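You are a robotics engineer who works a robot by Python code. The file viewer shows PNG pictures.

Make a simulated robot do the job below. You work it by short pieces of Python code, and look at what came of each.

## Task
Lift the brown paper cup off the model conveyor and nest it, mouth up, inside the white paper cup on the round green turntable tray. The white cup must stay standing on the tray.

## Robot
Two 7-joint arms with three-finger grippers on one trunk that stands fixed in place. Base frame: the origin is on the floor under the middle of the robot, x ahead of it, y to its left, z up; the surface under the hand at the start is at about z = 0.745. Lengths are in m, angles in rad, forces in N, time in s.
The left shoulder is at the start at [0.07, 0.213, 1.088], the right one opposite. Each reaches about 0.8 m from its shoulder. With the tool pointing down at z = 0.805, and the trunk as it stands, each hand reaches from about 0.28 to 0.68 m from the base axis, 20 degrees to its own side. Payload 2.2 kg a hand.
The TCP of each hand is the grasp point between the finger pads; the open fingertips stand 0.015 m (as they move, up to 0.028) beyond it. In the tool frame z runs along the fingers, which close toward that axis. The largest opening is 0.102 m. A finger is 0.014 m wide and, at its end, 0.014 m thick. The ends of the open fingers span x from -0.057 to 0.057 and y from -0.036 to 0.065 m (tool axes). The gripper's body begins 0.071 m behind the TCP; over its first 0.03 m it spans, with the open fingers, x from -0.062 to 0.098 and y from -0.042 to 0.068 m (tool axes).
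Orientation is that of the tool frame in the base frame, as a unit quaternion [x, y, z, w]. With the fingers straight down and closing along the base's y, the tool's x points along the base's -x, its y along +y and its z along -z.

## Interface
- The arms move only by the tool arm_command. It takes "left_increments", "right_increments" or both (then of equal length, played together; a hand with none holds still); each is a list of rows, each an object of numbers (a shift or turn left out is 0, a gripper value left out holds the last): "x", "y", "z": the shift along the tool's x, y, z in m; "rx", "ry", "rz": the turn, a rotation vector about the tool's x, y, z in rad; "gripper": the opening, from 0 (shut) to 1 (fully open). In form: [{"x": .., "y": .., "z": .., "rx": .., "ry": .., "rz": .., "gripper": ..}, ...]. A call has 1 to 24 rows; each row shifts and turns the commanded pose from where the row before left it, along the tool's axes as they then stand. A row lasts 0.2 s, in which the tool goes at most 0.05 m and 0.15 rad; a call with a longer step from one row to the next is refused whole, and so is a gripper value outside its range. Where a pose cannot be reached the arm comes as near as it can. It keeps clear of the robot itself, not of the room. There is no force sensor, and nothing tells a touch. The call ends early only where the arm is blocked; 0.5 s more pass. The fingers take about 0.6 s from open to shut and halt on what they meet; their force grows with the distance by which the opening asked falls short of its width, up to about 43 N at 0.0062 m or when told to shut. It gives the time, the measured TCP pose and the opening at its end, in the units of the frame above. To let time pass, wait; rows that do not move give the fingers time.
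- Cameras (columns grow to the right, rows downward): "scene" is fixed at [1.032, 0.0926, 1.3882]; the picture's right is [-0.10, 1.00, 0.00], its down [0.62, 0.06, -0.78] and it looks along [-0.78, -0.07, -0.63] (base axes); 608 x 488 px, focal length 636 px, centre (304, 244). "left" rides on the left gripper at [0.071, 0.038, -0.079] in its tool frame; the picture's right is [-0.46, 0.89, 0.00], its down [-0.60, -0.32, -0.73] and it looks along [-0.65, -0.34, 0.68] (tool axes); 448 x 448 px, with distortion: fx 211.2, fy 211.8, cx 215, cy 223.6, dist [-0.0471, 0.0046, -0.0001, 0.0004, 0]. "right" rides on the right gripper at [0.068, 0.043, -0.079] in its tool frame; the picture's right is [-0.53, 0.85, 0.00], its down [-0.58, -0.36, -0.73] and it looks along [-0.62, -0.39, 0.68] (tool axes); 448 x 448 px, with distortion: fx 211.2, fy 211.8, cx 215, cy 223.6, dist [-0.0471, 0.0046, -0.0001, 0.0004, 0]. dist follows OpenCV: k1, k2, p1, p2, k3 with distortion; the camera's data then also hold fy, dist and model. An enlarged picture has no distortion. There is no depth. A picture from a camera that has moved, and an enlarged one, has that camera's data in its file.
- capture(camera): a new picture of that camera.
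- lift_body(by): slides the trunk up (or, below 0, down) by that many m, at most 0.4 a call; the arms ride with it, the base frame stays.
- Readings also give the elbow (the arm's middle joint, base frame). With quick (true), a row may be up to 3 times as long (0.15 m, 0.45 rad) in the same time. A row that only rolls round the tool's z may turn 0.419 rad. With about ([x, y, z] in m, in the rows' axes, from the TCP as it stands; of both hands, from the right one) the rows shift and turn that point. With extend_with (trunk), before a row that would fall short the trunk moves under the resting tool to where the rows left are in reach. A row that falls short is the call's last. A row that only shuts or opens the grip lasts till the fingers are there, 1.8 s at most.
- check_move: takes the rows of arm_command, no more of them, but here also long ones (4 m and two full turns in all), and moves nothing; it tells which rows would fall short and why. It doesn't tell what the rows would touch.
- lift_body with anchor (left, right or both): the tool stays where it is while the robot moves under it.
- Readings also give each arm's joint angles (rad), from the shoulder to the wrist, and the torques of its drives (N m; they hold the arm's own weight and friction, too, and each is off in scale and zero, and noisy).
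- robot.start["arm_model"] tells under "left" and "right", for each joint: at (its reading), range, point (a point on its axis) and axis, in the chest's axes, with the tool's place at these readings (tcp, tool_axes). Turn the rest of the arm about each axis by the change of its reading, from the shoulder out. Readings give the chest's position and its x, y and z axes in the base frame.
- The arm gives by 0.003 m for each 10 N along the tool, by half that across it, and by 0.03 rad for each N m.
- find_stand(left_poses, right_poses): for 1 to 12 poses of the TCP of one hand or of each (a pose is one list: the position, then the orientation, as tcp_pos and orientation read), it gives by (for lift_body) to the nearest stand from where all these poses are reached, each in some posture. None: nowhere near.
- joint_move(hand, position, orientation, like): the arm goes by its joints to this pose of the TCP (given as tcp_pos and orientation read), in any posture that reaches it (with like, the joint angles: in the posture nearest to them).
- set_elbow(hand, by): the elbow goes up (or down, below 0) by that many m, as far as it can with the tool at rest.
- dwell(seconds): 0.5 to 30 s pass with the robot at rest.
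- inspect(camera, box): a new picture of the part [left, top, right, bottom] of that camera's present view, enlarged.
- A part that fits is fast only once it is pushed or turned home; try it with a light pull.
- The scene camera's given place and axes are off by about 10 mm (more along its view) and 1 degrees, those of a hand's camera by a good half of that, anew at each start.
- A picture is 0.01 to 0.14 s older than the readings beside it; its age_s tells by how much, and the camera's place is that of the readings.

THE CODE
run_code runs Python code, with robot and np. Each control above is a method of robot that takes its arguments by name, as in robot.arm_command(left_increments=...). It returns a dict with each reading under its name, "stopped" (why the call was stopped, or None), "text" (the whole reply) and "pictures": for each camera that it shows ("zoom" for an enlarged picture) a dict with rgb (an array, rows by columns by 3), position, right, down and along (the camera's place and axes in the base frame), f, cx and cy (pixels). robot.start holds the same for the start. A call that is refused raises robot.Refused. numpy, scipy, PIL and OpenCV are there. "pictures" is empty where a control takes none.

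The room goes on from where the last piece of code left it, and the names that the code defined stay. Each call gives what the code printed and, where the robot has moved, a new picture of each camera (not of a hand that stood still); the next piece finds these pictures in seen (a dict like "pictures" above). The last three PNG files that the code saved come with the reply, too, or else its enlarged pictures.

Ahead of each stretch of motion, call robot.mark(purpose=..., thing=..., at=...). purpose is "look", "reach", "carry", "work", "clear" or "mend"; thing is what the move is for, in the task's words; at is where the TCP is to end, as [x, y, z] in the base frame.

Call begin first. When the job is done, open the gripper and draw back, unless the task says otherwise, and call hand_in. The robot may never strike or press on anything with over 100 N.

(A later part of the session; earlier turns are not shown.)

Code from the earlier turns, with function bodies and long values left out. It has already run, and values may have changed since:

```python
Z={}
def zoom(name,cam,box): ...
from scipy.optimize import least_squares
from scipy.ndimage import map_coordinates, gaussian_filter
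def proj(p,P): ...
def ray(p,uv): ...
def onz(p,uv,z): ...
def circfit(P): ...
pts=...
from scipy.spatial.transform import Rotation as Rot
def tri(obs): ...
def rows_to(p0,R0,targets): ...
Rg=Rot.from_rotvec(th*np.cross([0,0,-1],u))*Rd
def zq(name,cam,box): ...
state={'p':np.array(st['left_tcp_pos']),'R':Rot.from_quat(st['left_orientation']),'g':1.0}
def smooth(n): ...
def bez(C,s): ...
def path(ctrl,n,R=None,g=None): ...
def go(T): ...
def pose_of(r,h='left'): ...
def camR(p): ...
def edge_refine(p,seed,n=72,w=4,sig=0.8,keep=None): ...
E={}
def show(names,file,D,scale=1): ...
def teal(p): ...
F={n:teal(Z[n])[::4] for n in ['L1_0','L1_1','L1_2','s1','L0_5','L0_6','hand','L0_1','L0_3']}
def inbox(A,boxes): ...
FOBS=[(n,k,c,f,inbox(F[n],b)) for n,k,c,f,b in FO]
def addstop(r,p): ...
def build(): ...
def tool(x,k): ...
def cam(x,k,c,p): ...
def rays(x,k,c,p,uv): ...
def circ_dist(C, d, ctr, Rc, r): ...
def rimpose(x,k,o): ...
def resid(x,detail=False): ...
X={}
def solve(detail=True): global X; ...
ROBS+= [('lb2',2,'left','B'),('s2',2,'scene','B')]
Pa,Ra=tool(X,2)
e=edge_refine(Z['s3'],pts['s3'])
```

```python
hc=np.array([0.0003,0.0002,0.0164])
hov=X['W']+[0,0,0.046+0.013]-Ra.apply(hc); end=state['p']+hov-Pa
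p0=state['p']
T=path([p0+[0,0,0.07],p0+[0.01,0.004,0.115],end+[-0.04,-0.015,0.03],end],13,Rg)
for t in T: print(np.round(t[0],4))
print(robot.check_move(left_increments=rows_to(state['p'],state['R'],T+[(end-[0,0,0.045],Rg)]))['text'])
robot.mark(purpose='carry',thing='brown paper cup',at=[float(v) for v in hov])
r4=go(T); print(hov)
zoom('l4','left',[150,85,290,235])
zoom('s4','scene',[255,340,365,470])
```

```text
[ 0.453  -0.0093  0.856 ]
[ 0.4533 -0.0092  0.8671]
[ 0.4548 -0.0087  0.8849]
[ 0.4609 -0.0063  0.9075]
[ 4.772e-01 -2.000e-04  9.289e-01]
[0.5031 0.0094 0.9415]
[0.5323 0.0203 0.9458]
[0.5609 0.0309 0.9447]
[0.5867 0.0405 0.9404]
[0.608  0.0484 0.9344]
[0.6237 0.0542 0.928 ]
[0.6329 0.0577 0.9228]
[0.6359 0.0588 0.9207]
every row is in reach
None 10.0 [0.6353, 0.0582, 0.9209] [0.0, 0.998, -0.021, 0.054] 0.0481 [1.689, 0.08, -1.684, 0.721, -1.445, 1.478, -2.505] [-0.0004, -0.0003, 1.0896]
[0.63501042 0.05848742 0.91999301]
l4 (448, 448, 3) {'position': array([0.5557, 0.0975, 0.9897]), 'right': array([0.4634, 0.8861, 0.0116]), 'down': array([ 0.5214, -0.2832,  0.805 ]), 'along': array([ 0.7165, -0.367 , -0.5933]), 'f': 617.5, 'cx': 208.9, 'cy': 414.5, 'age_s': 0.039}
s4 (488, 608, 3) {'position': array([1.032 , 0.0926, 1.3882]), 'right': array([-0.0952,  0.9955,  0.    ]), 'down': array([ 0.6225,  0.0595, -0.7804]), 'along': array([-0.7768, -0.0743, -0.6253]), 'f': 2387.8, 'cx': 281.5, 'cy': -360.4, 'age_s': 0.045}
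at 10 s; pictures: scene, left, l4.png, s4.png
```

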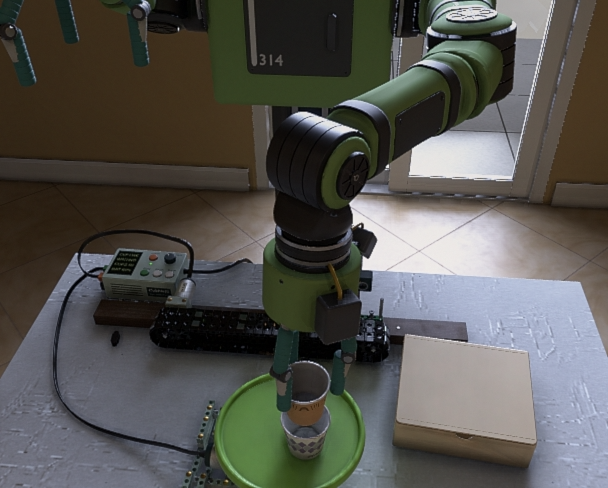

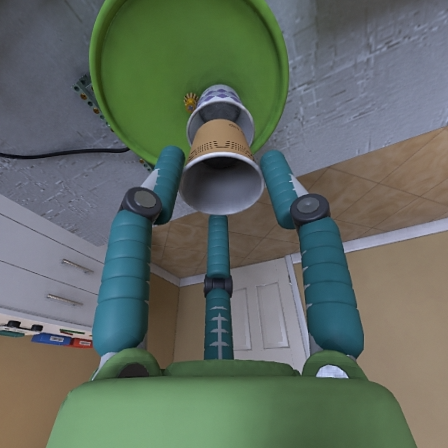

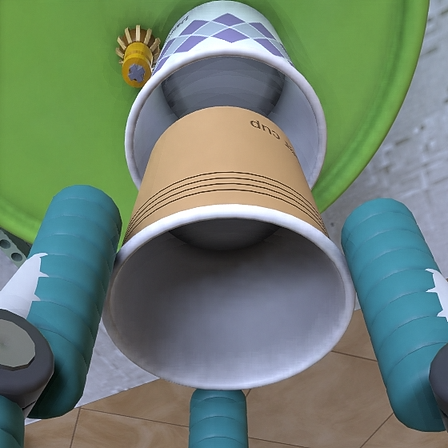

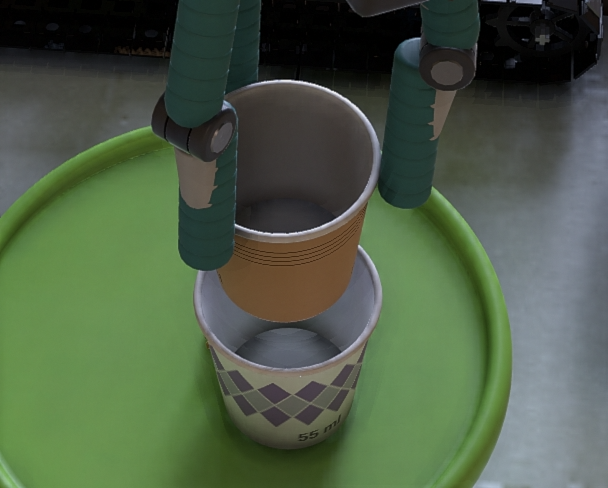

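```python
addstop(r4,Z['l4'])
def near(n,seed,w=4,boxes=None,n_=90):
    e=edge_refine(Z[n],seed,n=n_,w=w); return inbox(e,boxes) if boxes else e
for a,b in (('l4B','l4'),('l4W','l4'),('l4b','l4'),('s4B','s4'),('s4W','s4'),('s4b','s4')): Z[a]=Z[b]
E['l4B']=near('l4',[(106,300),(135,237),(225,204),(320,231),(356,295),(320,358),(230,390),(140,361)])
E['l4W']=near('l4',[(124,140),(147,81),(222,48),(300,73),(328,135),(313,187),(138,190)],boxes=[(0,0,448,180)])
E['s4B']=near('s4',[(232,92),(285,80),(350,101),(381,160),(355,215),(285,242),(238,235)],boxes=[(240,0,608,488)])
E['s4W']=near('s4',[(194,300),(215,350),(285,377),(355,352),(383,295),(362,247),(198,273)],boxes=[(0,275,608,488),(364,240,608,488)])
def seg_edge(n,seed,w=4):
    seed=np.array(seed,float); from scipy.interpolate import splprep,splev
    tck,_=splprep(seed.T,s=0,k=3); t=np.linspace(0,1,30); P=np.array(splev(t,tck)).T; D=np.array(splev(t,tck,der=1)).T
    N=np.c_[D[:,1],-D[:,0]]/np.linalg.norm(D,axis=1,keepdims=True); im=gaussian_filter(Z[n]['rgb'].astype(float),(.8,.8,0)); o=np.arange(-w,w+.01,.25); out=[]
    for e,nn in zip(P,N):
        Q=e+o[:,None]*nn; v=np.stack([map_coordinates(im[...,k],[Q[:,1],Q[:,0]],order=1) for k in range(3)],1)
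        g=np.linalg.norm(np.gradient(v,axis=0),axis=1); out.append(Q[g.argmax()]+.5)
    return np.array(out)
E['l4b']=seg_edge('l4',[(163,134),(190,113),(225,106),(260,113),(285,135)])
E['s4b']=seg_edge('s4',[(226,292),(250,314),(285,322),(320,314),(345,290)])
for n in('l4','s4'): F[n]=teal(Z[n])[::4]
show(['l4B','l4W','l4b','s4B','s4W','s4b'],'e.png',E)
for n,k,c,f,b in [('l4',3,'left',1,[(35,150,130,240)]),('l4',3,'left',0,[(335,150,448,255),(335,255,385,370)]),('s4',3,'scene',2,[(170,215,232,275)]),('s4',3,'scene',0,[(370,172,440,215)])]:
    FOBS.append((n,k,c,f,inbox(F[n],b)))
ROBS+=[('l4W',3,'left','W'),('s4W',3,'scene','W')]
solve(False)
def fitcirc(obs,c0,r0,a,tilt=False):
    def f(v):
        Rc=Rot.from_rotvec([v[4],v[5],0]) if tilt else Rot.identity()
        return np.concatenate([circ_dist(*rays(X,k,c,Z[n],E[n]),v[:3],Rc,v[3])-a for n,k,c in obs])/0.0003
    s=least_squares(f,np.r_[c0,r0,[0,0] if tilt else []],loss='soft_l1',x_scale=0.001); return s.x,s.fun.std()*0.3
print('rim',fitcirc([('l4B',3,'left'),('s4B',3,'scene')],X['W']+[0,0,0.059],0.024,0.0011))
print('rim tilt',fitcirc([('l4B',3,'left'),('s4B',3,'scene')],X['W']+[0,0,0.059],0.024,0.0011,True))
print('bottom',fitcirc([('l4b',3,'left'),('s4b',3,'scene')],X['W']+[0,0,0.013],0.0185,0))
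print('white here',fitcirc([('l4W',3,'left'),('s4W',3,'scene')],X['W'],0.024,0.0011))
print(tool(X,3)[0])
```

```text
reading vs camera pose [ 0.0005  0.0014 -0.    ] [ 0.0009  0.0014 -0.0002]
lp [ 0.0697  0.0327 -0.0808] +- [0.0002 0.0002 0.001 ]
lr [ 0.0035  0.0003 -0.0037] +- [0.0011 0.0015 0.0007]
sp [ 0.0018  0.0059 -0.0043] +- [0.0015 0.0011 0.0015]
sr [-0.0075  0.0087  0.0017] +- [0.0014 0.0016 0.0014]
rp [-0.0028  0.0057 -0.0009] +- [0.002  0.002  0.0021]
rr [ 0.0078  0.0095 -0.0126] +- [0.0049 0.0049 0.002 ]
B [ 0.4534 -0.0099  0.8352] +- [0.0004 0.0004 0.001 ]
W [0.6366 0.058  0.8449] +- [0.0005 0.0004 0.001 ]
RB [0.0244] +- [0.0002]
RW [0.0242] +- [0.0002]
a [0.0011] +- [0.0001]
rf [0.0066] +- [0.]
c [0.0023] +- [0.0005]
P0 [-0.0003 -0.0007  0.    ] +- [0.0005 0.0006 0.0005]
R0 [-0.     -0.0017 -0.0009] +- [0.0013 0.0015 0.0013]
tz0 [0.0149] +- [0.0009]
fr0 [0.058] +- [0.0002]
P1 [0.0006 0.0001 0.0011] +- [0.0004 0.0004 0.0004]
R1 [ 0.0002 -0.0004 -0.    ] +- [0.0015 0.0018 0.0016]
tz1 [0.0234] +- [0.0009]
fr1 [0.0447] +- [0.0001]
P2 [-0.      0.0005 -0.0007] +- [0.0004 0.0004 0.0004]
R2 [-0.0007 -0.0008  0.0014] +- [0.0018 0.0019 0.0016]
tz2 [0.0259] +- [0.0009]
fr2 [0.0382] +- [0.0001]
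P3 [-0.0002 -0.0001 -0.0003] +- [0.0005 0.0004 0.0004]
R3 [-0.0008 -0.0005  0.0004] +- [0.0017 0.0019 0.0019]
tz3 [0.0269] +- [0.0009]
fr3 [0.0322] +- [0.0001]
rim (array([0.63694862, 0.05712194, 0.90156114, 0.02384087]), np.float64(0.5112608440416798))
rim tilt (array([0.63724637, 0.05671063, 0.90130386, 0.02430533, 0.01560448,
       0.03264912]), np.float64(0.33805779561832344))
bottom (array([0.63642868, 0.05708327, 0.85631433, 0.01787198]), np.float64(0.10280790192981638))
white here (array([0.63677705, 0.05793516, 0.84464722, 0.02434466]), np.float64(0.3653670868852291))
[0.63489332 0.05742724 0.92055605]
at 10 s; pictures: e.png
```

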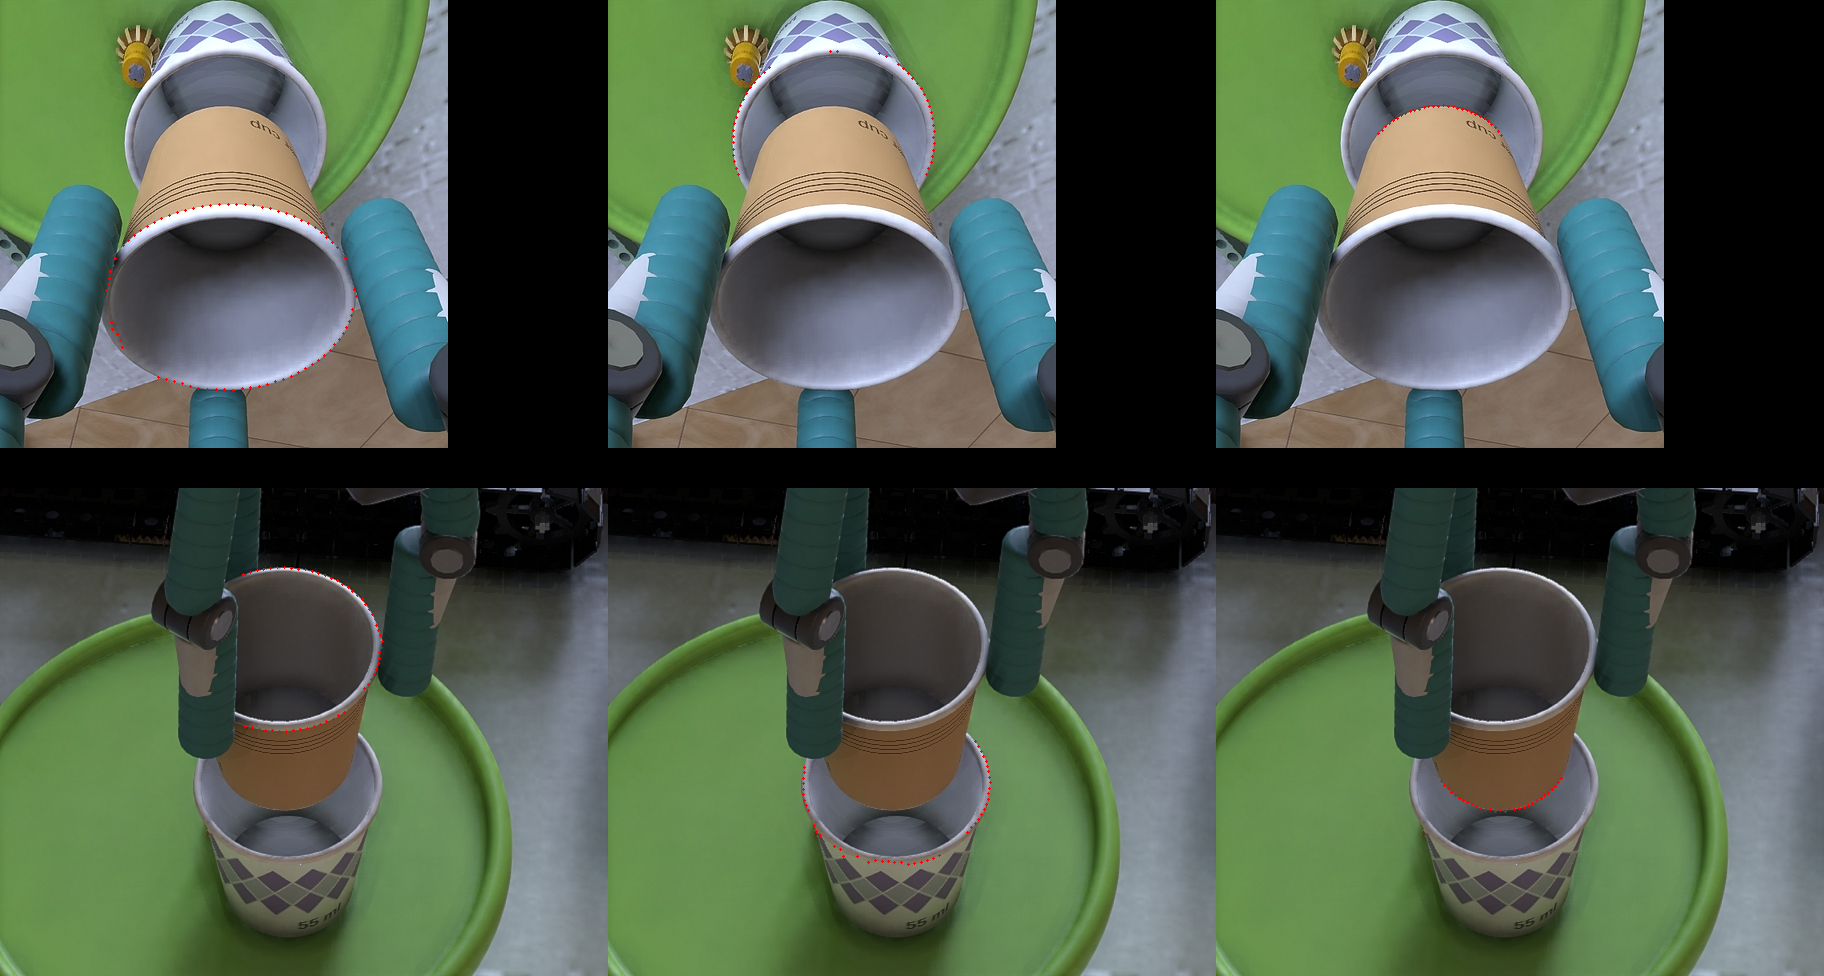

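```python
d=np.array([0.0,0.0009,-0.0425]); p0=state['p']; Pa3=tool(X,3)[0]
T=path([p0+[0,0.0009,-0.01],p0+d],7,Rg)
robot.mark(purpose='carry',thing='brown paper cup',at=[float(v) for v in Pa3+d])
r5=go(T)
zoom('l5','left',[150,85,290,235])
zoom('s5','scene',[255,360,365,475])
```

```text
None 11.7 [0.6345, 0.0621, 0.8767] [0.0, 0.998, -0.021, 0.054] 0.0481 [1.62, 0.099, -1.707, 0.756, -1.475, 1.403, -2.489] [-0.0004, -0.0004, 1.0896]
l5 (448, 448, 3) {'position': array([0.5561, 0.1013, 0.945 ]), 'right': array([0.4631, 0.8862, 0.0127]), 'down': array([ 0.5203, -0.2834,  0.8056]), 'along': array([ 0.7176, -0.3664, -0.5923]), 'f': 617.5, 'cx': 208.9, 'cy': 414.5, 'age_s': 0.021}
s5 (488, 608, 3) {'position': array([1.032 , 0.0926, 1.3882]), 'right': array([-0.0952,  0.9955,  0.    ]), 'down': array([ 0.6225,  0.0595, -0.7804]), 'along': array([-0.7768, -0.0743, -0.6253]), 'f': 2699.3, 'cx': 278.5, 'cy': -492.2, 'age_s': 0.027}
at 12 s; pictures: scene, left, l5.png, s5.png
```

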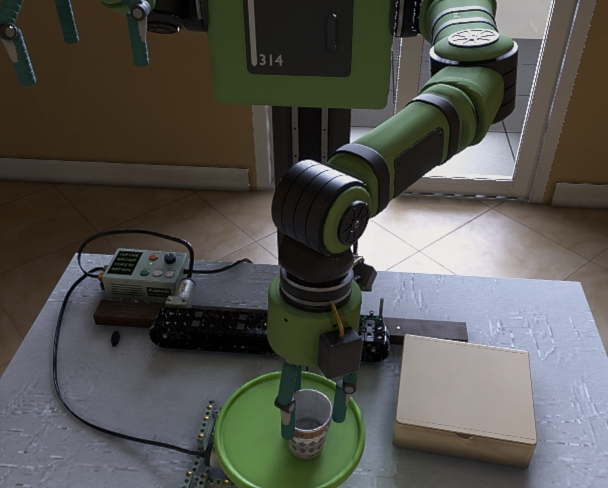

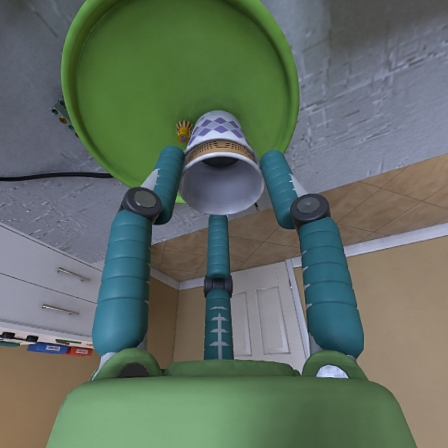

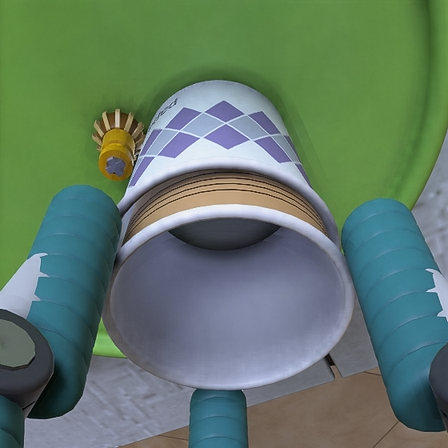

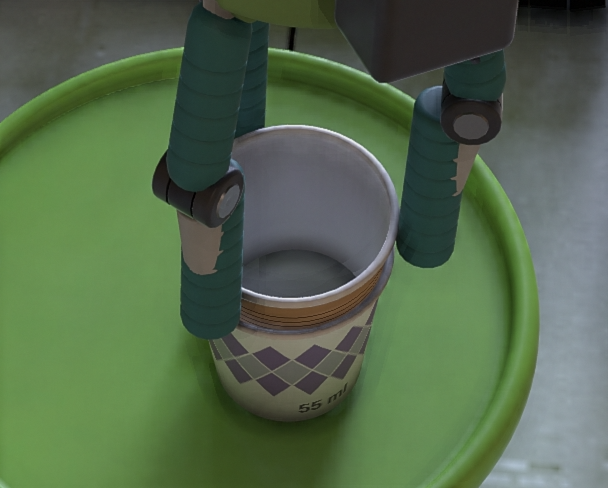

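```python
p=zoom('s5z','scene',[270,385,350,467])
def projX(k,c,p,P):
    C,M=cam(X,k,c,p); Q=(np.atleast_2d(P)-C)@M; return Q[:,:2]/Q[:,2:]*p['f']+[p['cx'],p['cy']]
addstop(r5,Z['l5']); X['P4']=np.zeros(3); X['R4']=np.zeros(3)
ph=np.linspace(0,2*np.pi,72); ring=np.c_[np.cos(ph),np.sin(ph),0*ph]
D={}
for n,c in(('s5z','scene'),('l5','left')):
    D[n]=np.vstack([projX(4,c,Z[n],X['W']+ring*0.0253),projX(4,c,Z[n],X['W']+[0,0,-0.0453]+ring*0.0179)])
show(['s5z','l5'],'e.png',D)
Z['s5B']=Z['s5'];Z['l5B']=Z['l5']
E['l5B']=near('l5',[(104,300),(135,237),(225,204),(320,231),(356,295),(320,358),(230,390),(138,361)])
E['s5B']=near('s5',[(240,135),(295,125),(365,146),(400,212),(370,275),(295,305),(245,297)],boxes=[(248,0,608,488)])
print('rim',fitcirc([('l5B',4,'left'),('s5B',4,'scene')],X['W']+[0,0,0.013],0.024,0.0011)); print(X['W'],tool(X,4)[0],state['p'])
```

```text
s5z (488, 608, 3) {'position': array([1.032 , 0.0926, 1.3882]), 'right': array([-0.0952,  0.9955,  0.    ]), 'down': array([ 0.6225,  0.0595, -0.7804]), 'along': array([-0.7768, -0.0743, -0.6253]), 'f': 3785.5, 'cx': 268.3, 'cy': -839.1, 'age_s': 0.027}
reading vs camera pose [-0.0008  0.0014  0.0004] [ 0.0004  0.003  -0.0006]
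rim (array([0.63588499, 0.0611647 , 0.85868413, 0.02333437]), np.float64(0.4160881891158058))
[0.63662055 0.0579896  0.84486754] [0.63490713 0.06140415 0.87650486] [0.635913   0.05971344 0.87824291]
at 12 s; pictures: s5z.png, e.png
```

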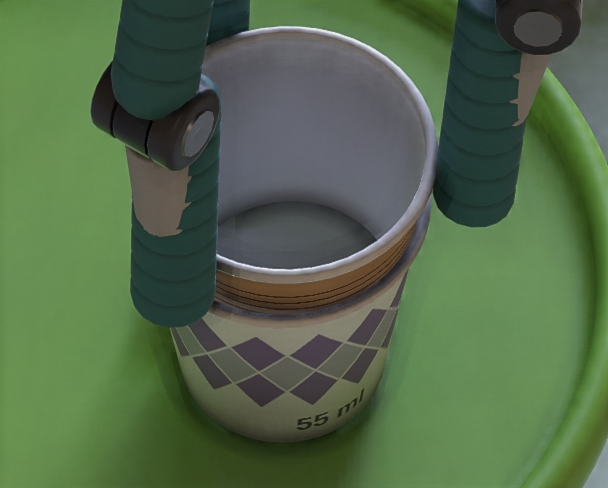

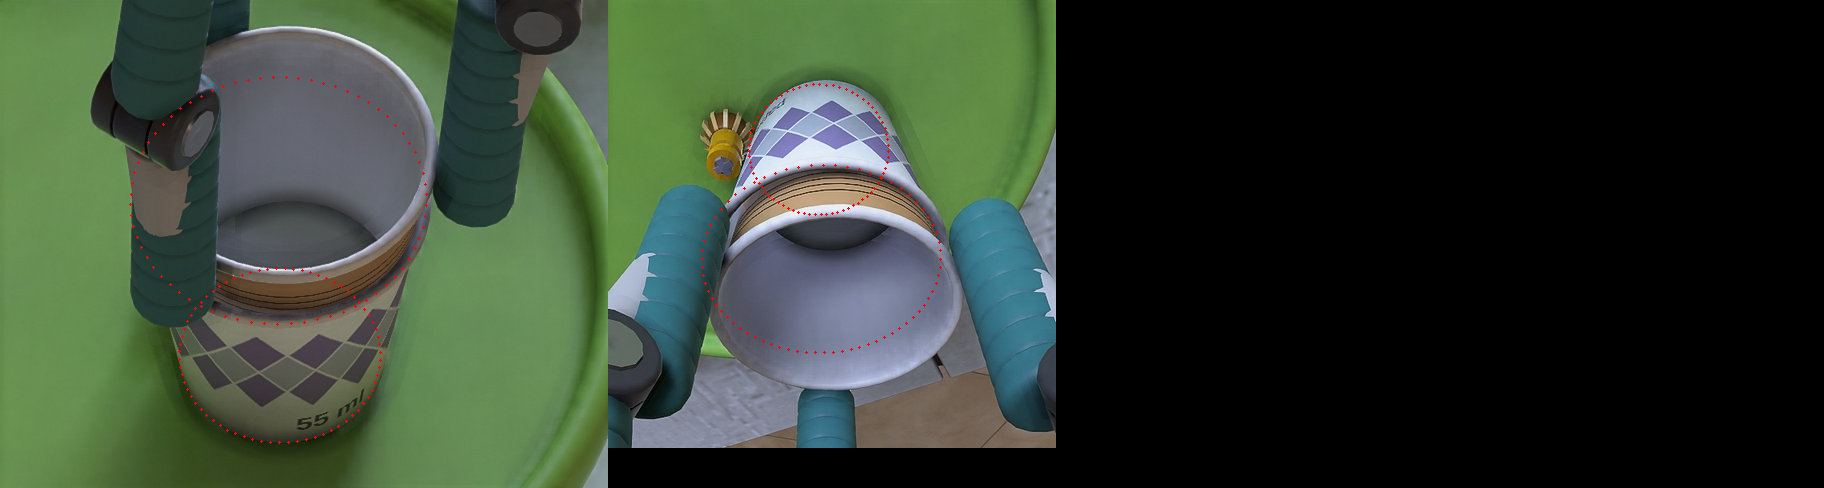

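```python
robot.mark(purpose='clear',thing='brown paper cup',at=[0.635,0.061,0.877])
r6=go([(state['p'],Rg,0.56),(state['p'],Rg,0.70)])
zoom('l6','left',[150,85,290,235])
zoom('s6','scene',[262,385,352,470])
```

```text
None 12.7 [0.6346, 0.0622, 0.8767] [0.0, 0.998, -0.021, 0.055] 0.0691 [1.62, 0.099, -1.707, 0.754, -1.475, 1.405, -2.489] [-0.0004, -0.0003, 1.0896]
l6 (448, 448, 3) {'position': array([0.5561, 0.1014, 0.945 ]), 'right': array([0.463 , 0.8863, 0.0128]), 'down': array([ 0.5203, -0.2834,  0.8056]), 'along': array([ 0.7177, -0.3663, -0.5923]), 'f': 617.5, 'cx': 208.9, 'cy': 414.5, 'age_s': 0.02}
s6 (488, 608, 3) {'position': array([1.032 , 0.0926, 1.3882]), 'right': array([-0.0952,  0.9955,  0.    ]), 'down': array([ 0.6225,  0.0595, -0.7804]), 'along': array([-0.7768, -0.0743, -0.6253]), 'f': 3651.9, 'cx': 286.8, 'cy': -809.5, 'age_s': 0.026}
at 13 s; pictures: scene, left, l6.png, s6.png
```

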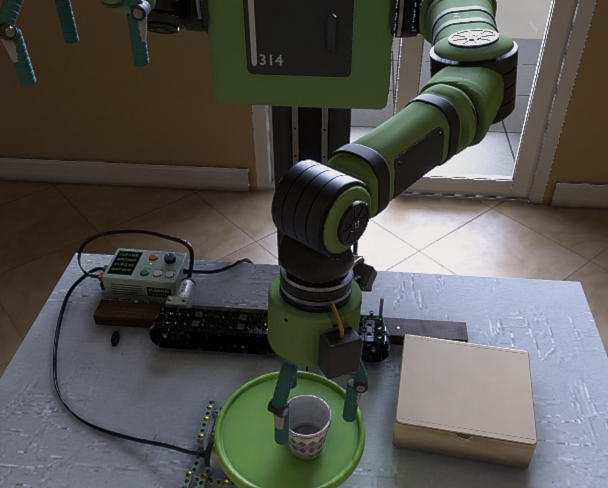

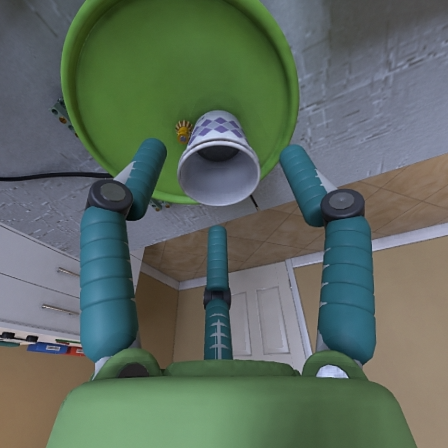

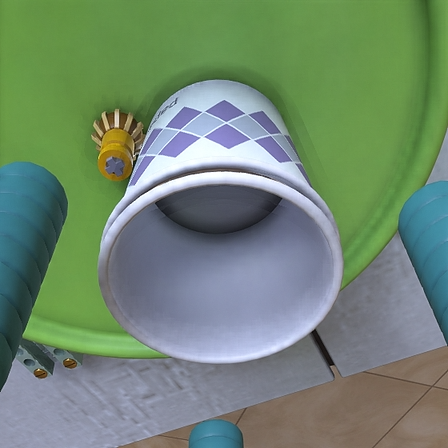

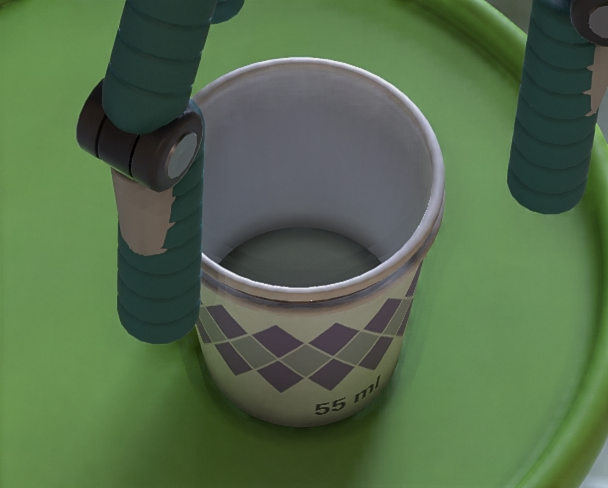

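```python
p0=state['p']; end=p0+[-0.07,0.07,0.13]
T=path([p0+[-0.008,0.003,0.08],end],8,Rg,1.0)
print(robot.check_move(left_increments=rows_to(state['p'],state['R'],T))['text'])
robot.mark(purpose='clear',thing='brown paper cup',at=[float(v) for v in end])
r7=go(T)
zoom('s7','scene',[262,385,352,470])
zoom('s7b','scene',[70,220,400,400])
e=near('s7',[(155,180),(300,58),(444,175),(298,292),(193,97),(408,96),(408,255),(193,258)],w=5); E['s7']=e
C,d=rays(X,0,'scene',Z['s7'],e)
for z in (0.848,0.85,0.852): print(z,np.round(circfit(C+d*((z-C[2])/d[:,2:3])),4))
```

```text
every row is in reach
None 14.7 [0.5641, 0.1311, 1.008] [-0.002, 0.998, -0.022, 0.056] 0.0998 [1.894, 0.48, -1.662, 1.319, -1.36, 1.593, -2.299] [-0.0004, -0.0002, 1.0896]
s7 (488, 608, 3) {'position': array([1.032 , 0.0926, 1.3882]), 'right': array([-0.0952,  0.9955,  0.    ]), 'down': array([ 0.6225,  0.0595, -0.7804]), 'along': array([-0.7768, -0.0743, -0.6253]), 'f': 3651.9, 'cx': 286.8, 'cy': -809.5, 'age_s': 0.024}
s7b (488, 608, 3) {'position': array([1.032 , 0.0926, 1.3882]), 'right': array([-0.0952,  0.9955,  0.    ]), 'down': array([ 0.6225,  0.0595, -0.7804]), 'along': array([-0.7768, -0.0743, -0.6253]), 'f': 1172.0, 'cx': 431.1, 'cy': 122.4, 'age_s': 0.024}
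0.848 [6.348e-01 5.840e-02 2.530e-02 3.000e-04]
0.85 [6.363e-01 5.860e-02 2.520e-02 3.000e-04]
0.852 [6.378e-01 5.870e-02 2.510e-02 3.000e-04]
at 15 s; pictures: scene, left, s7.png, s7b.png
```

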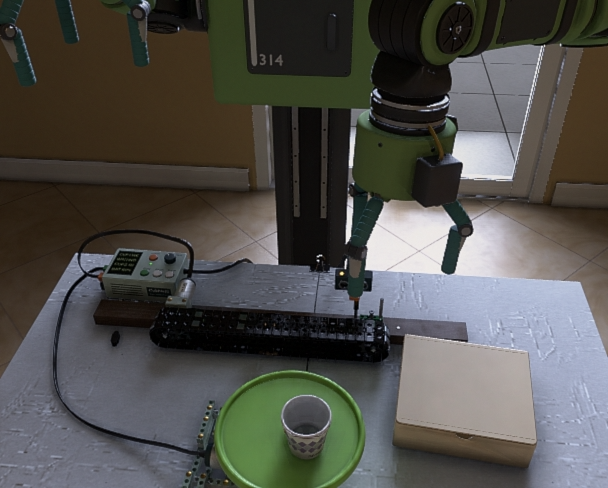

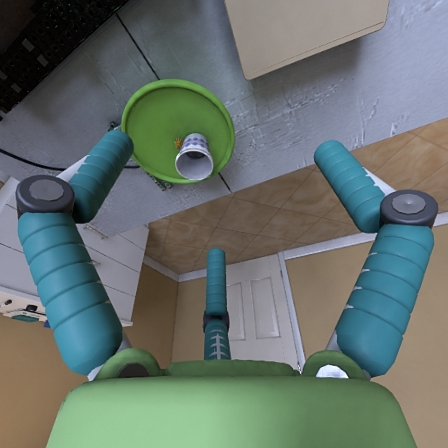

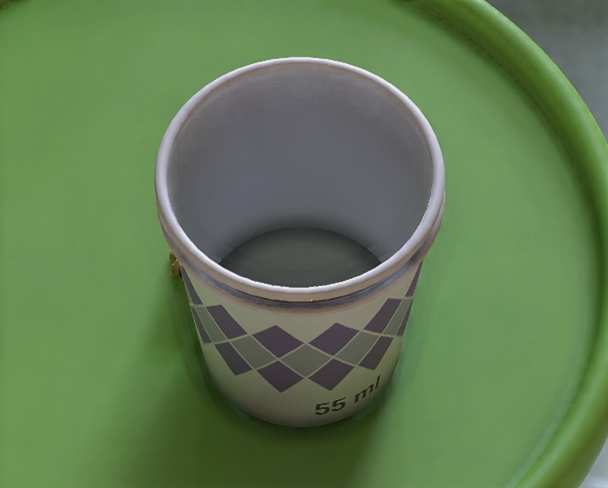

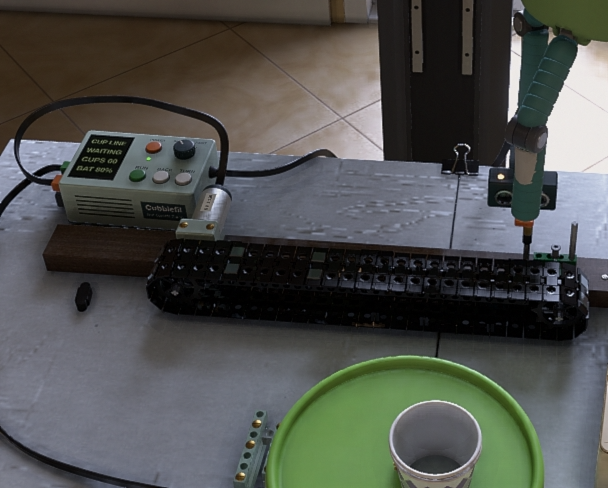

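Request:
hand_in()

```text
Handed in.
```

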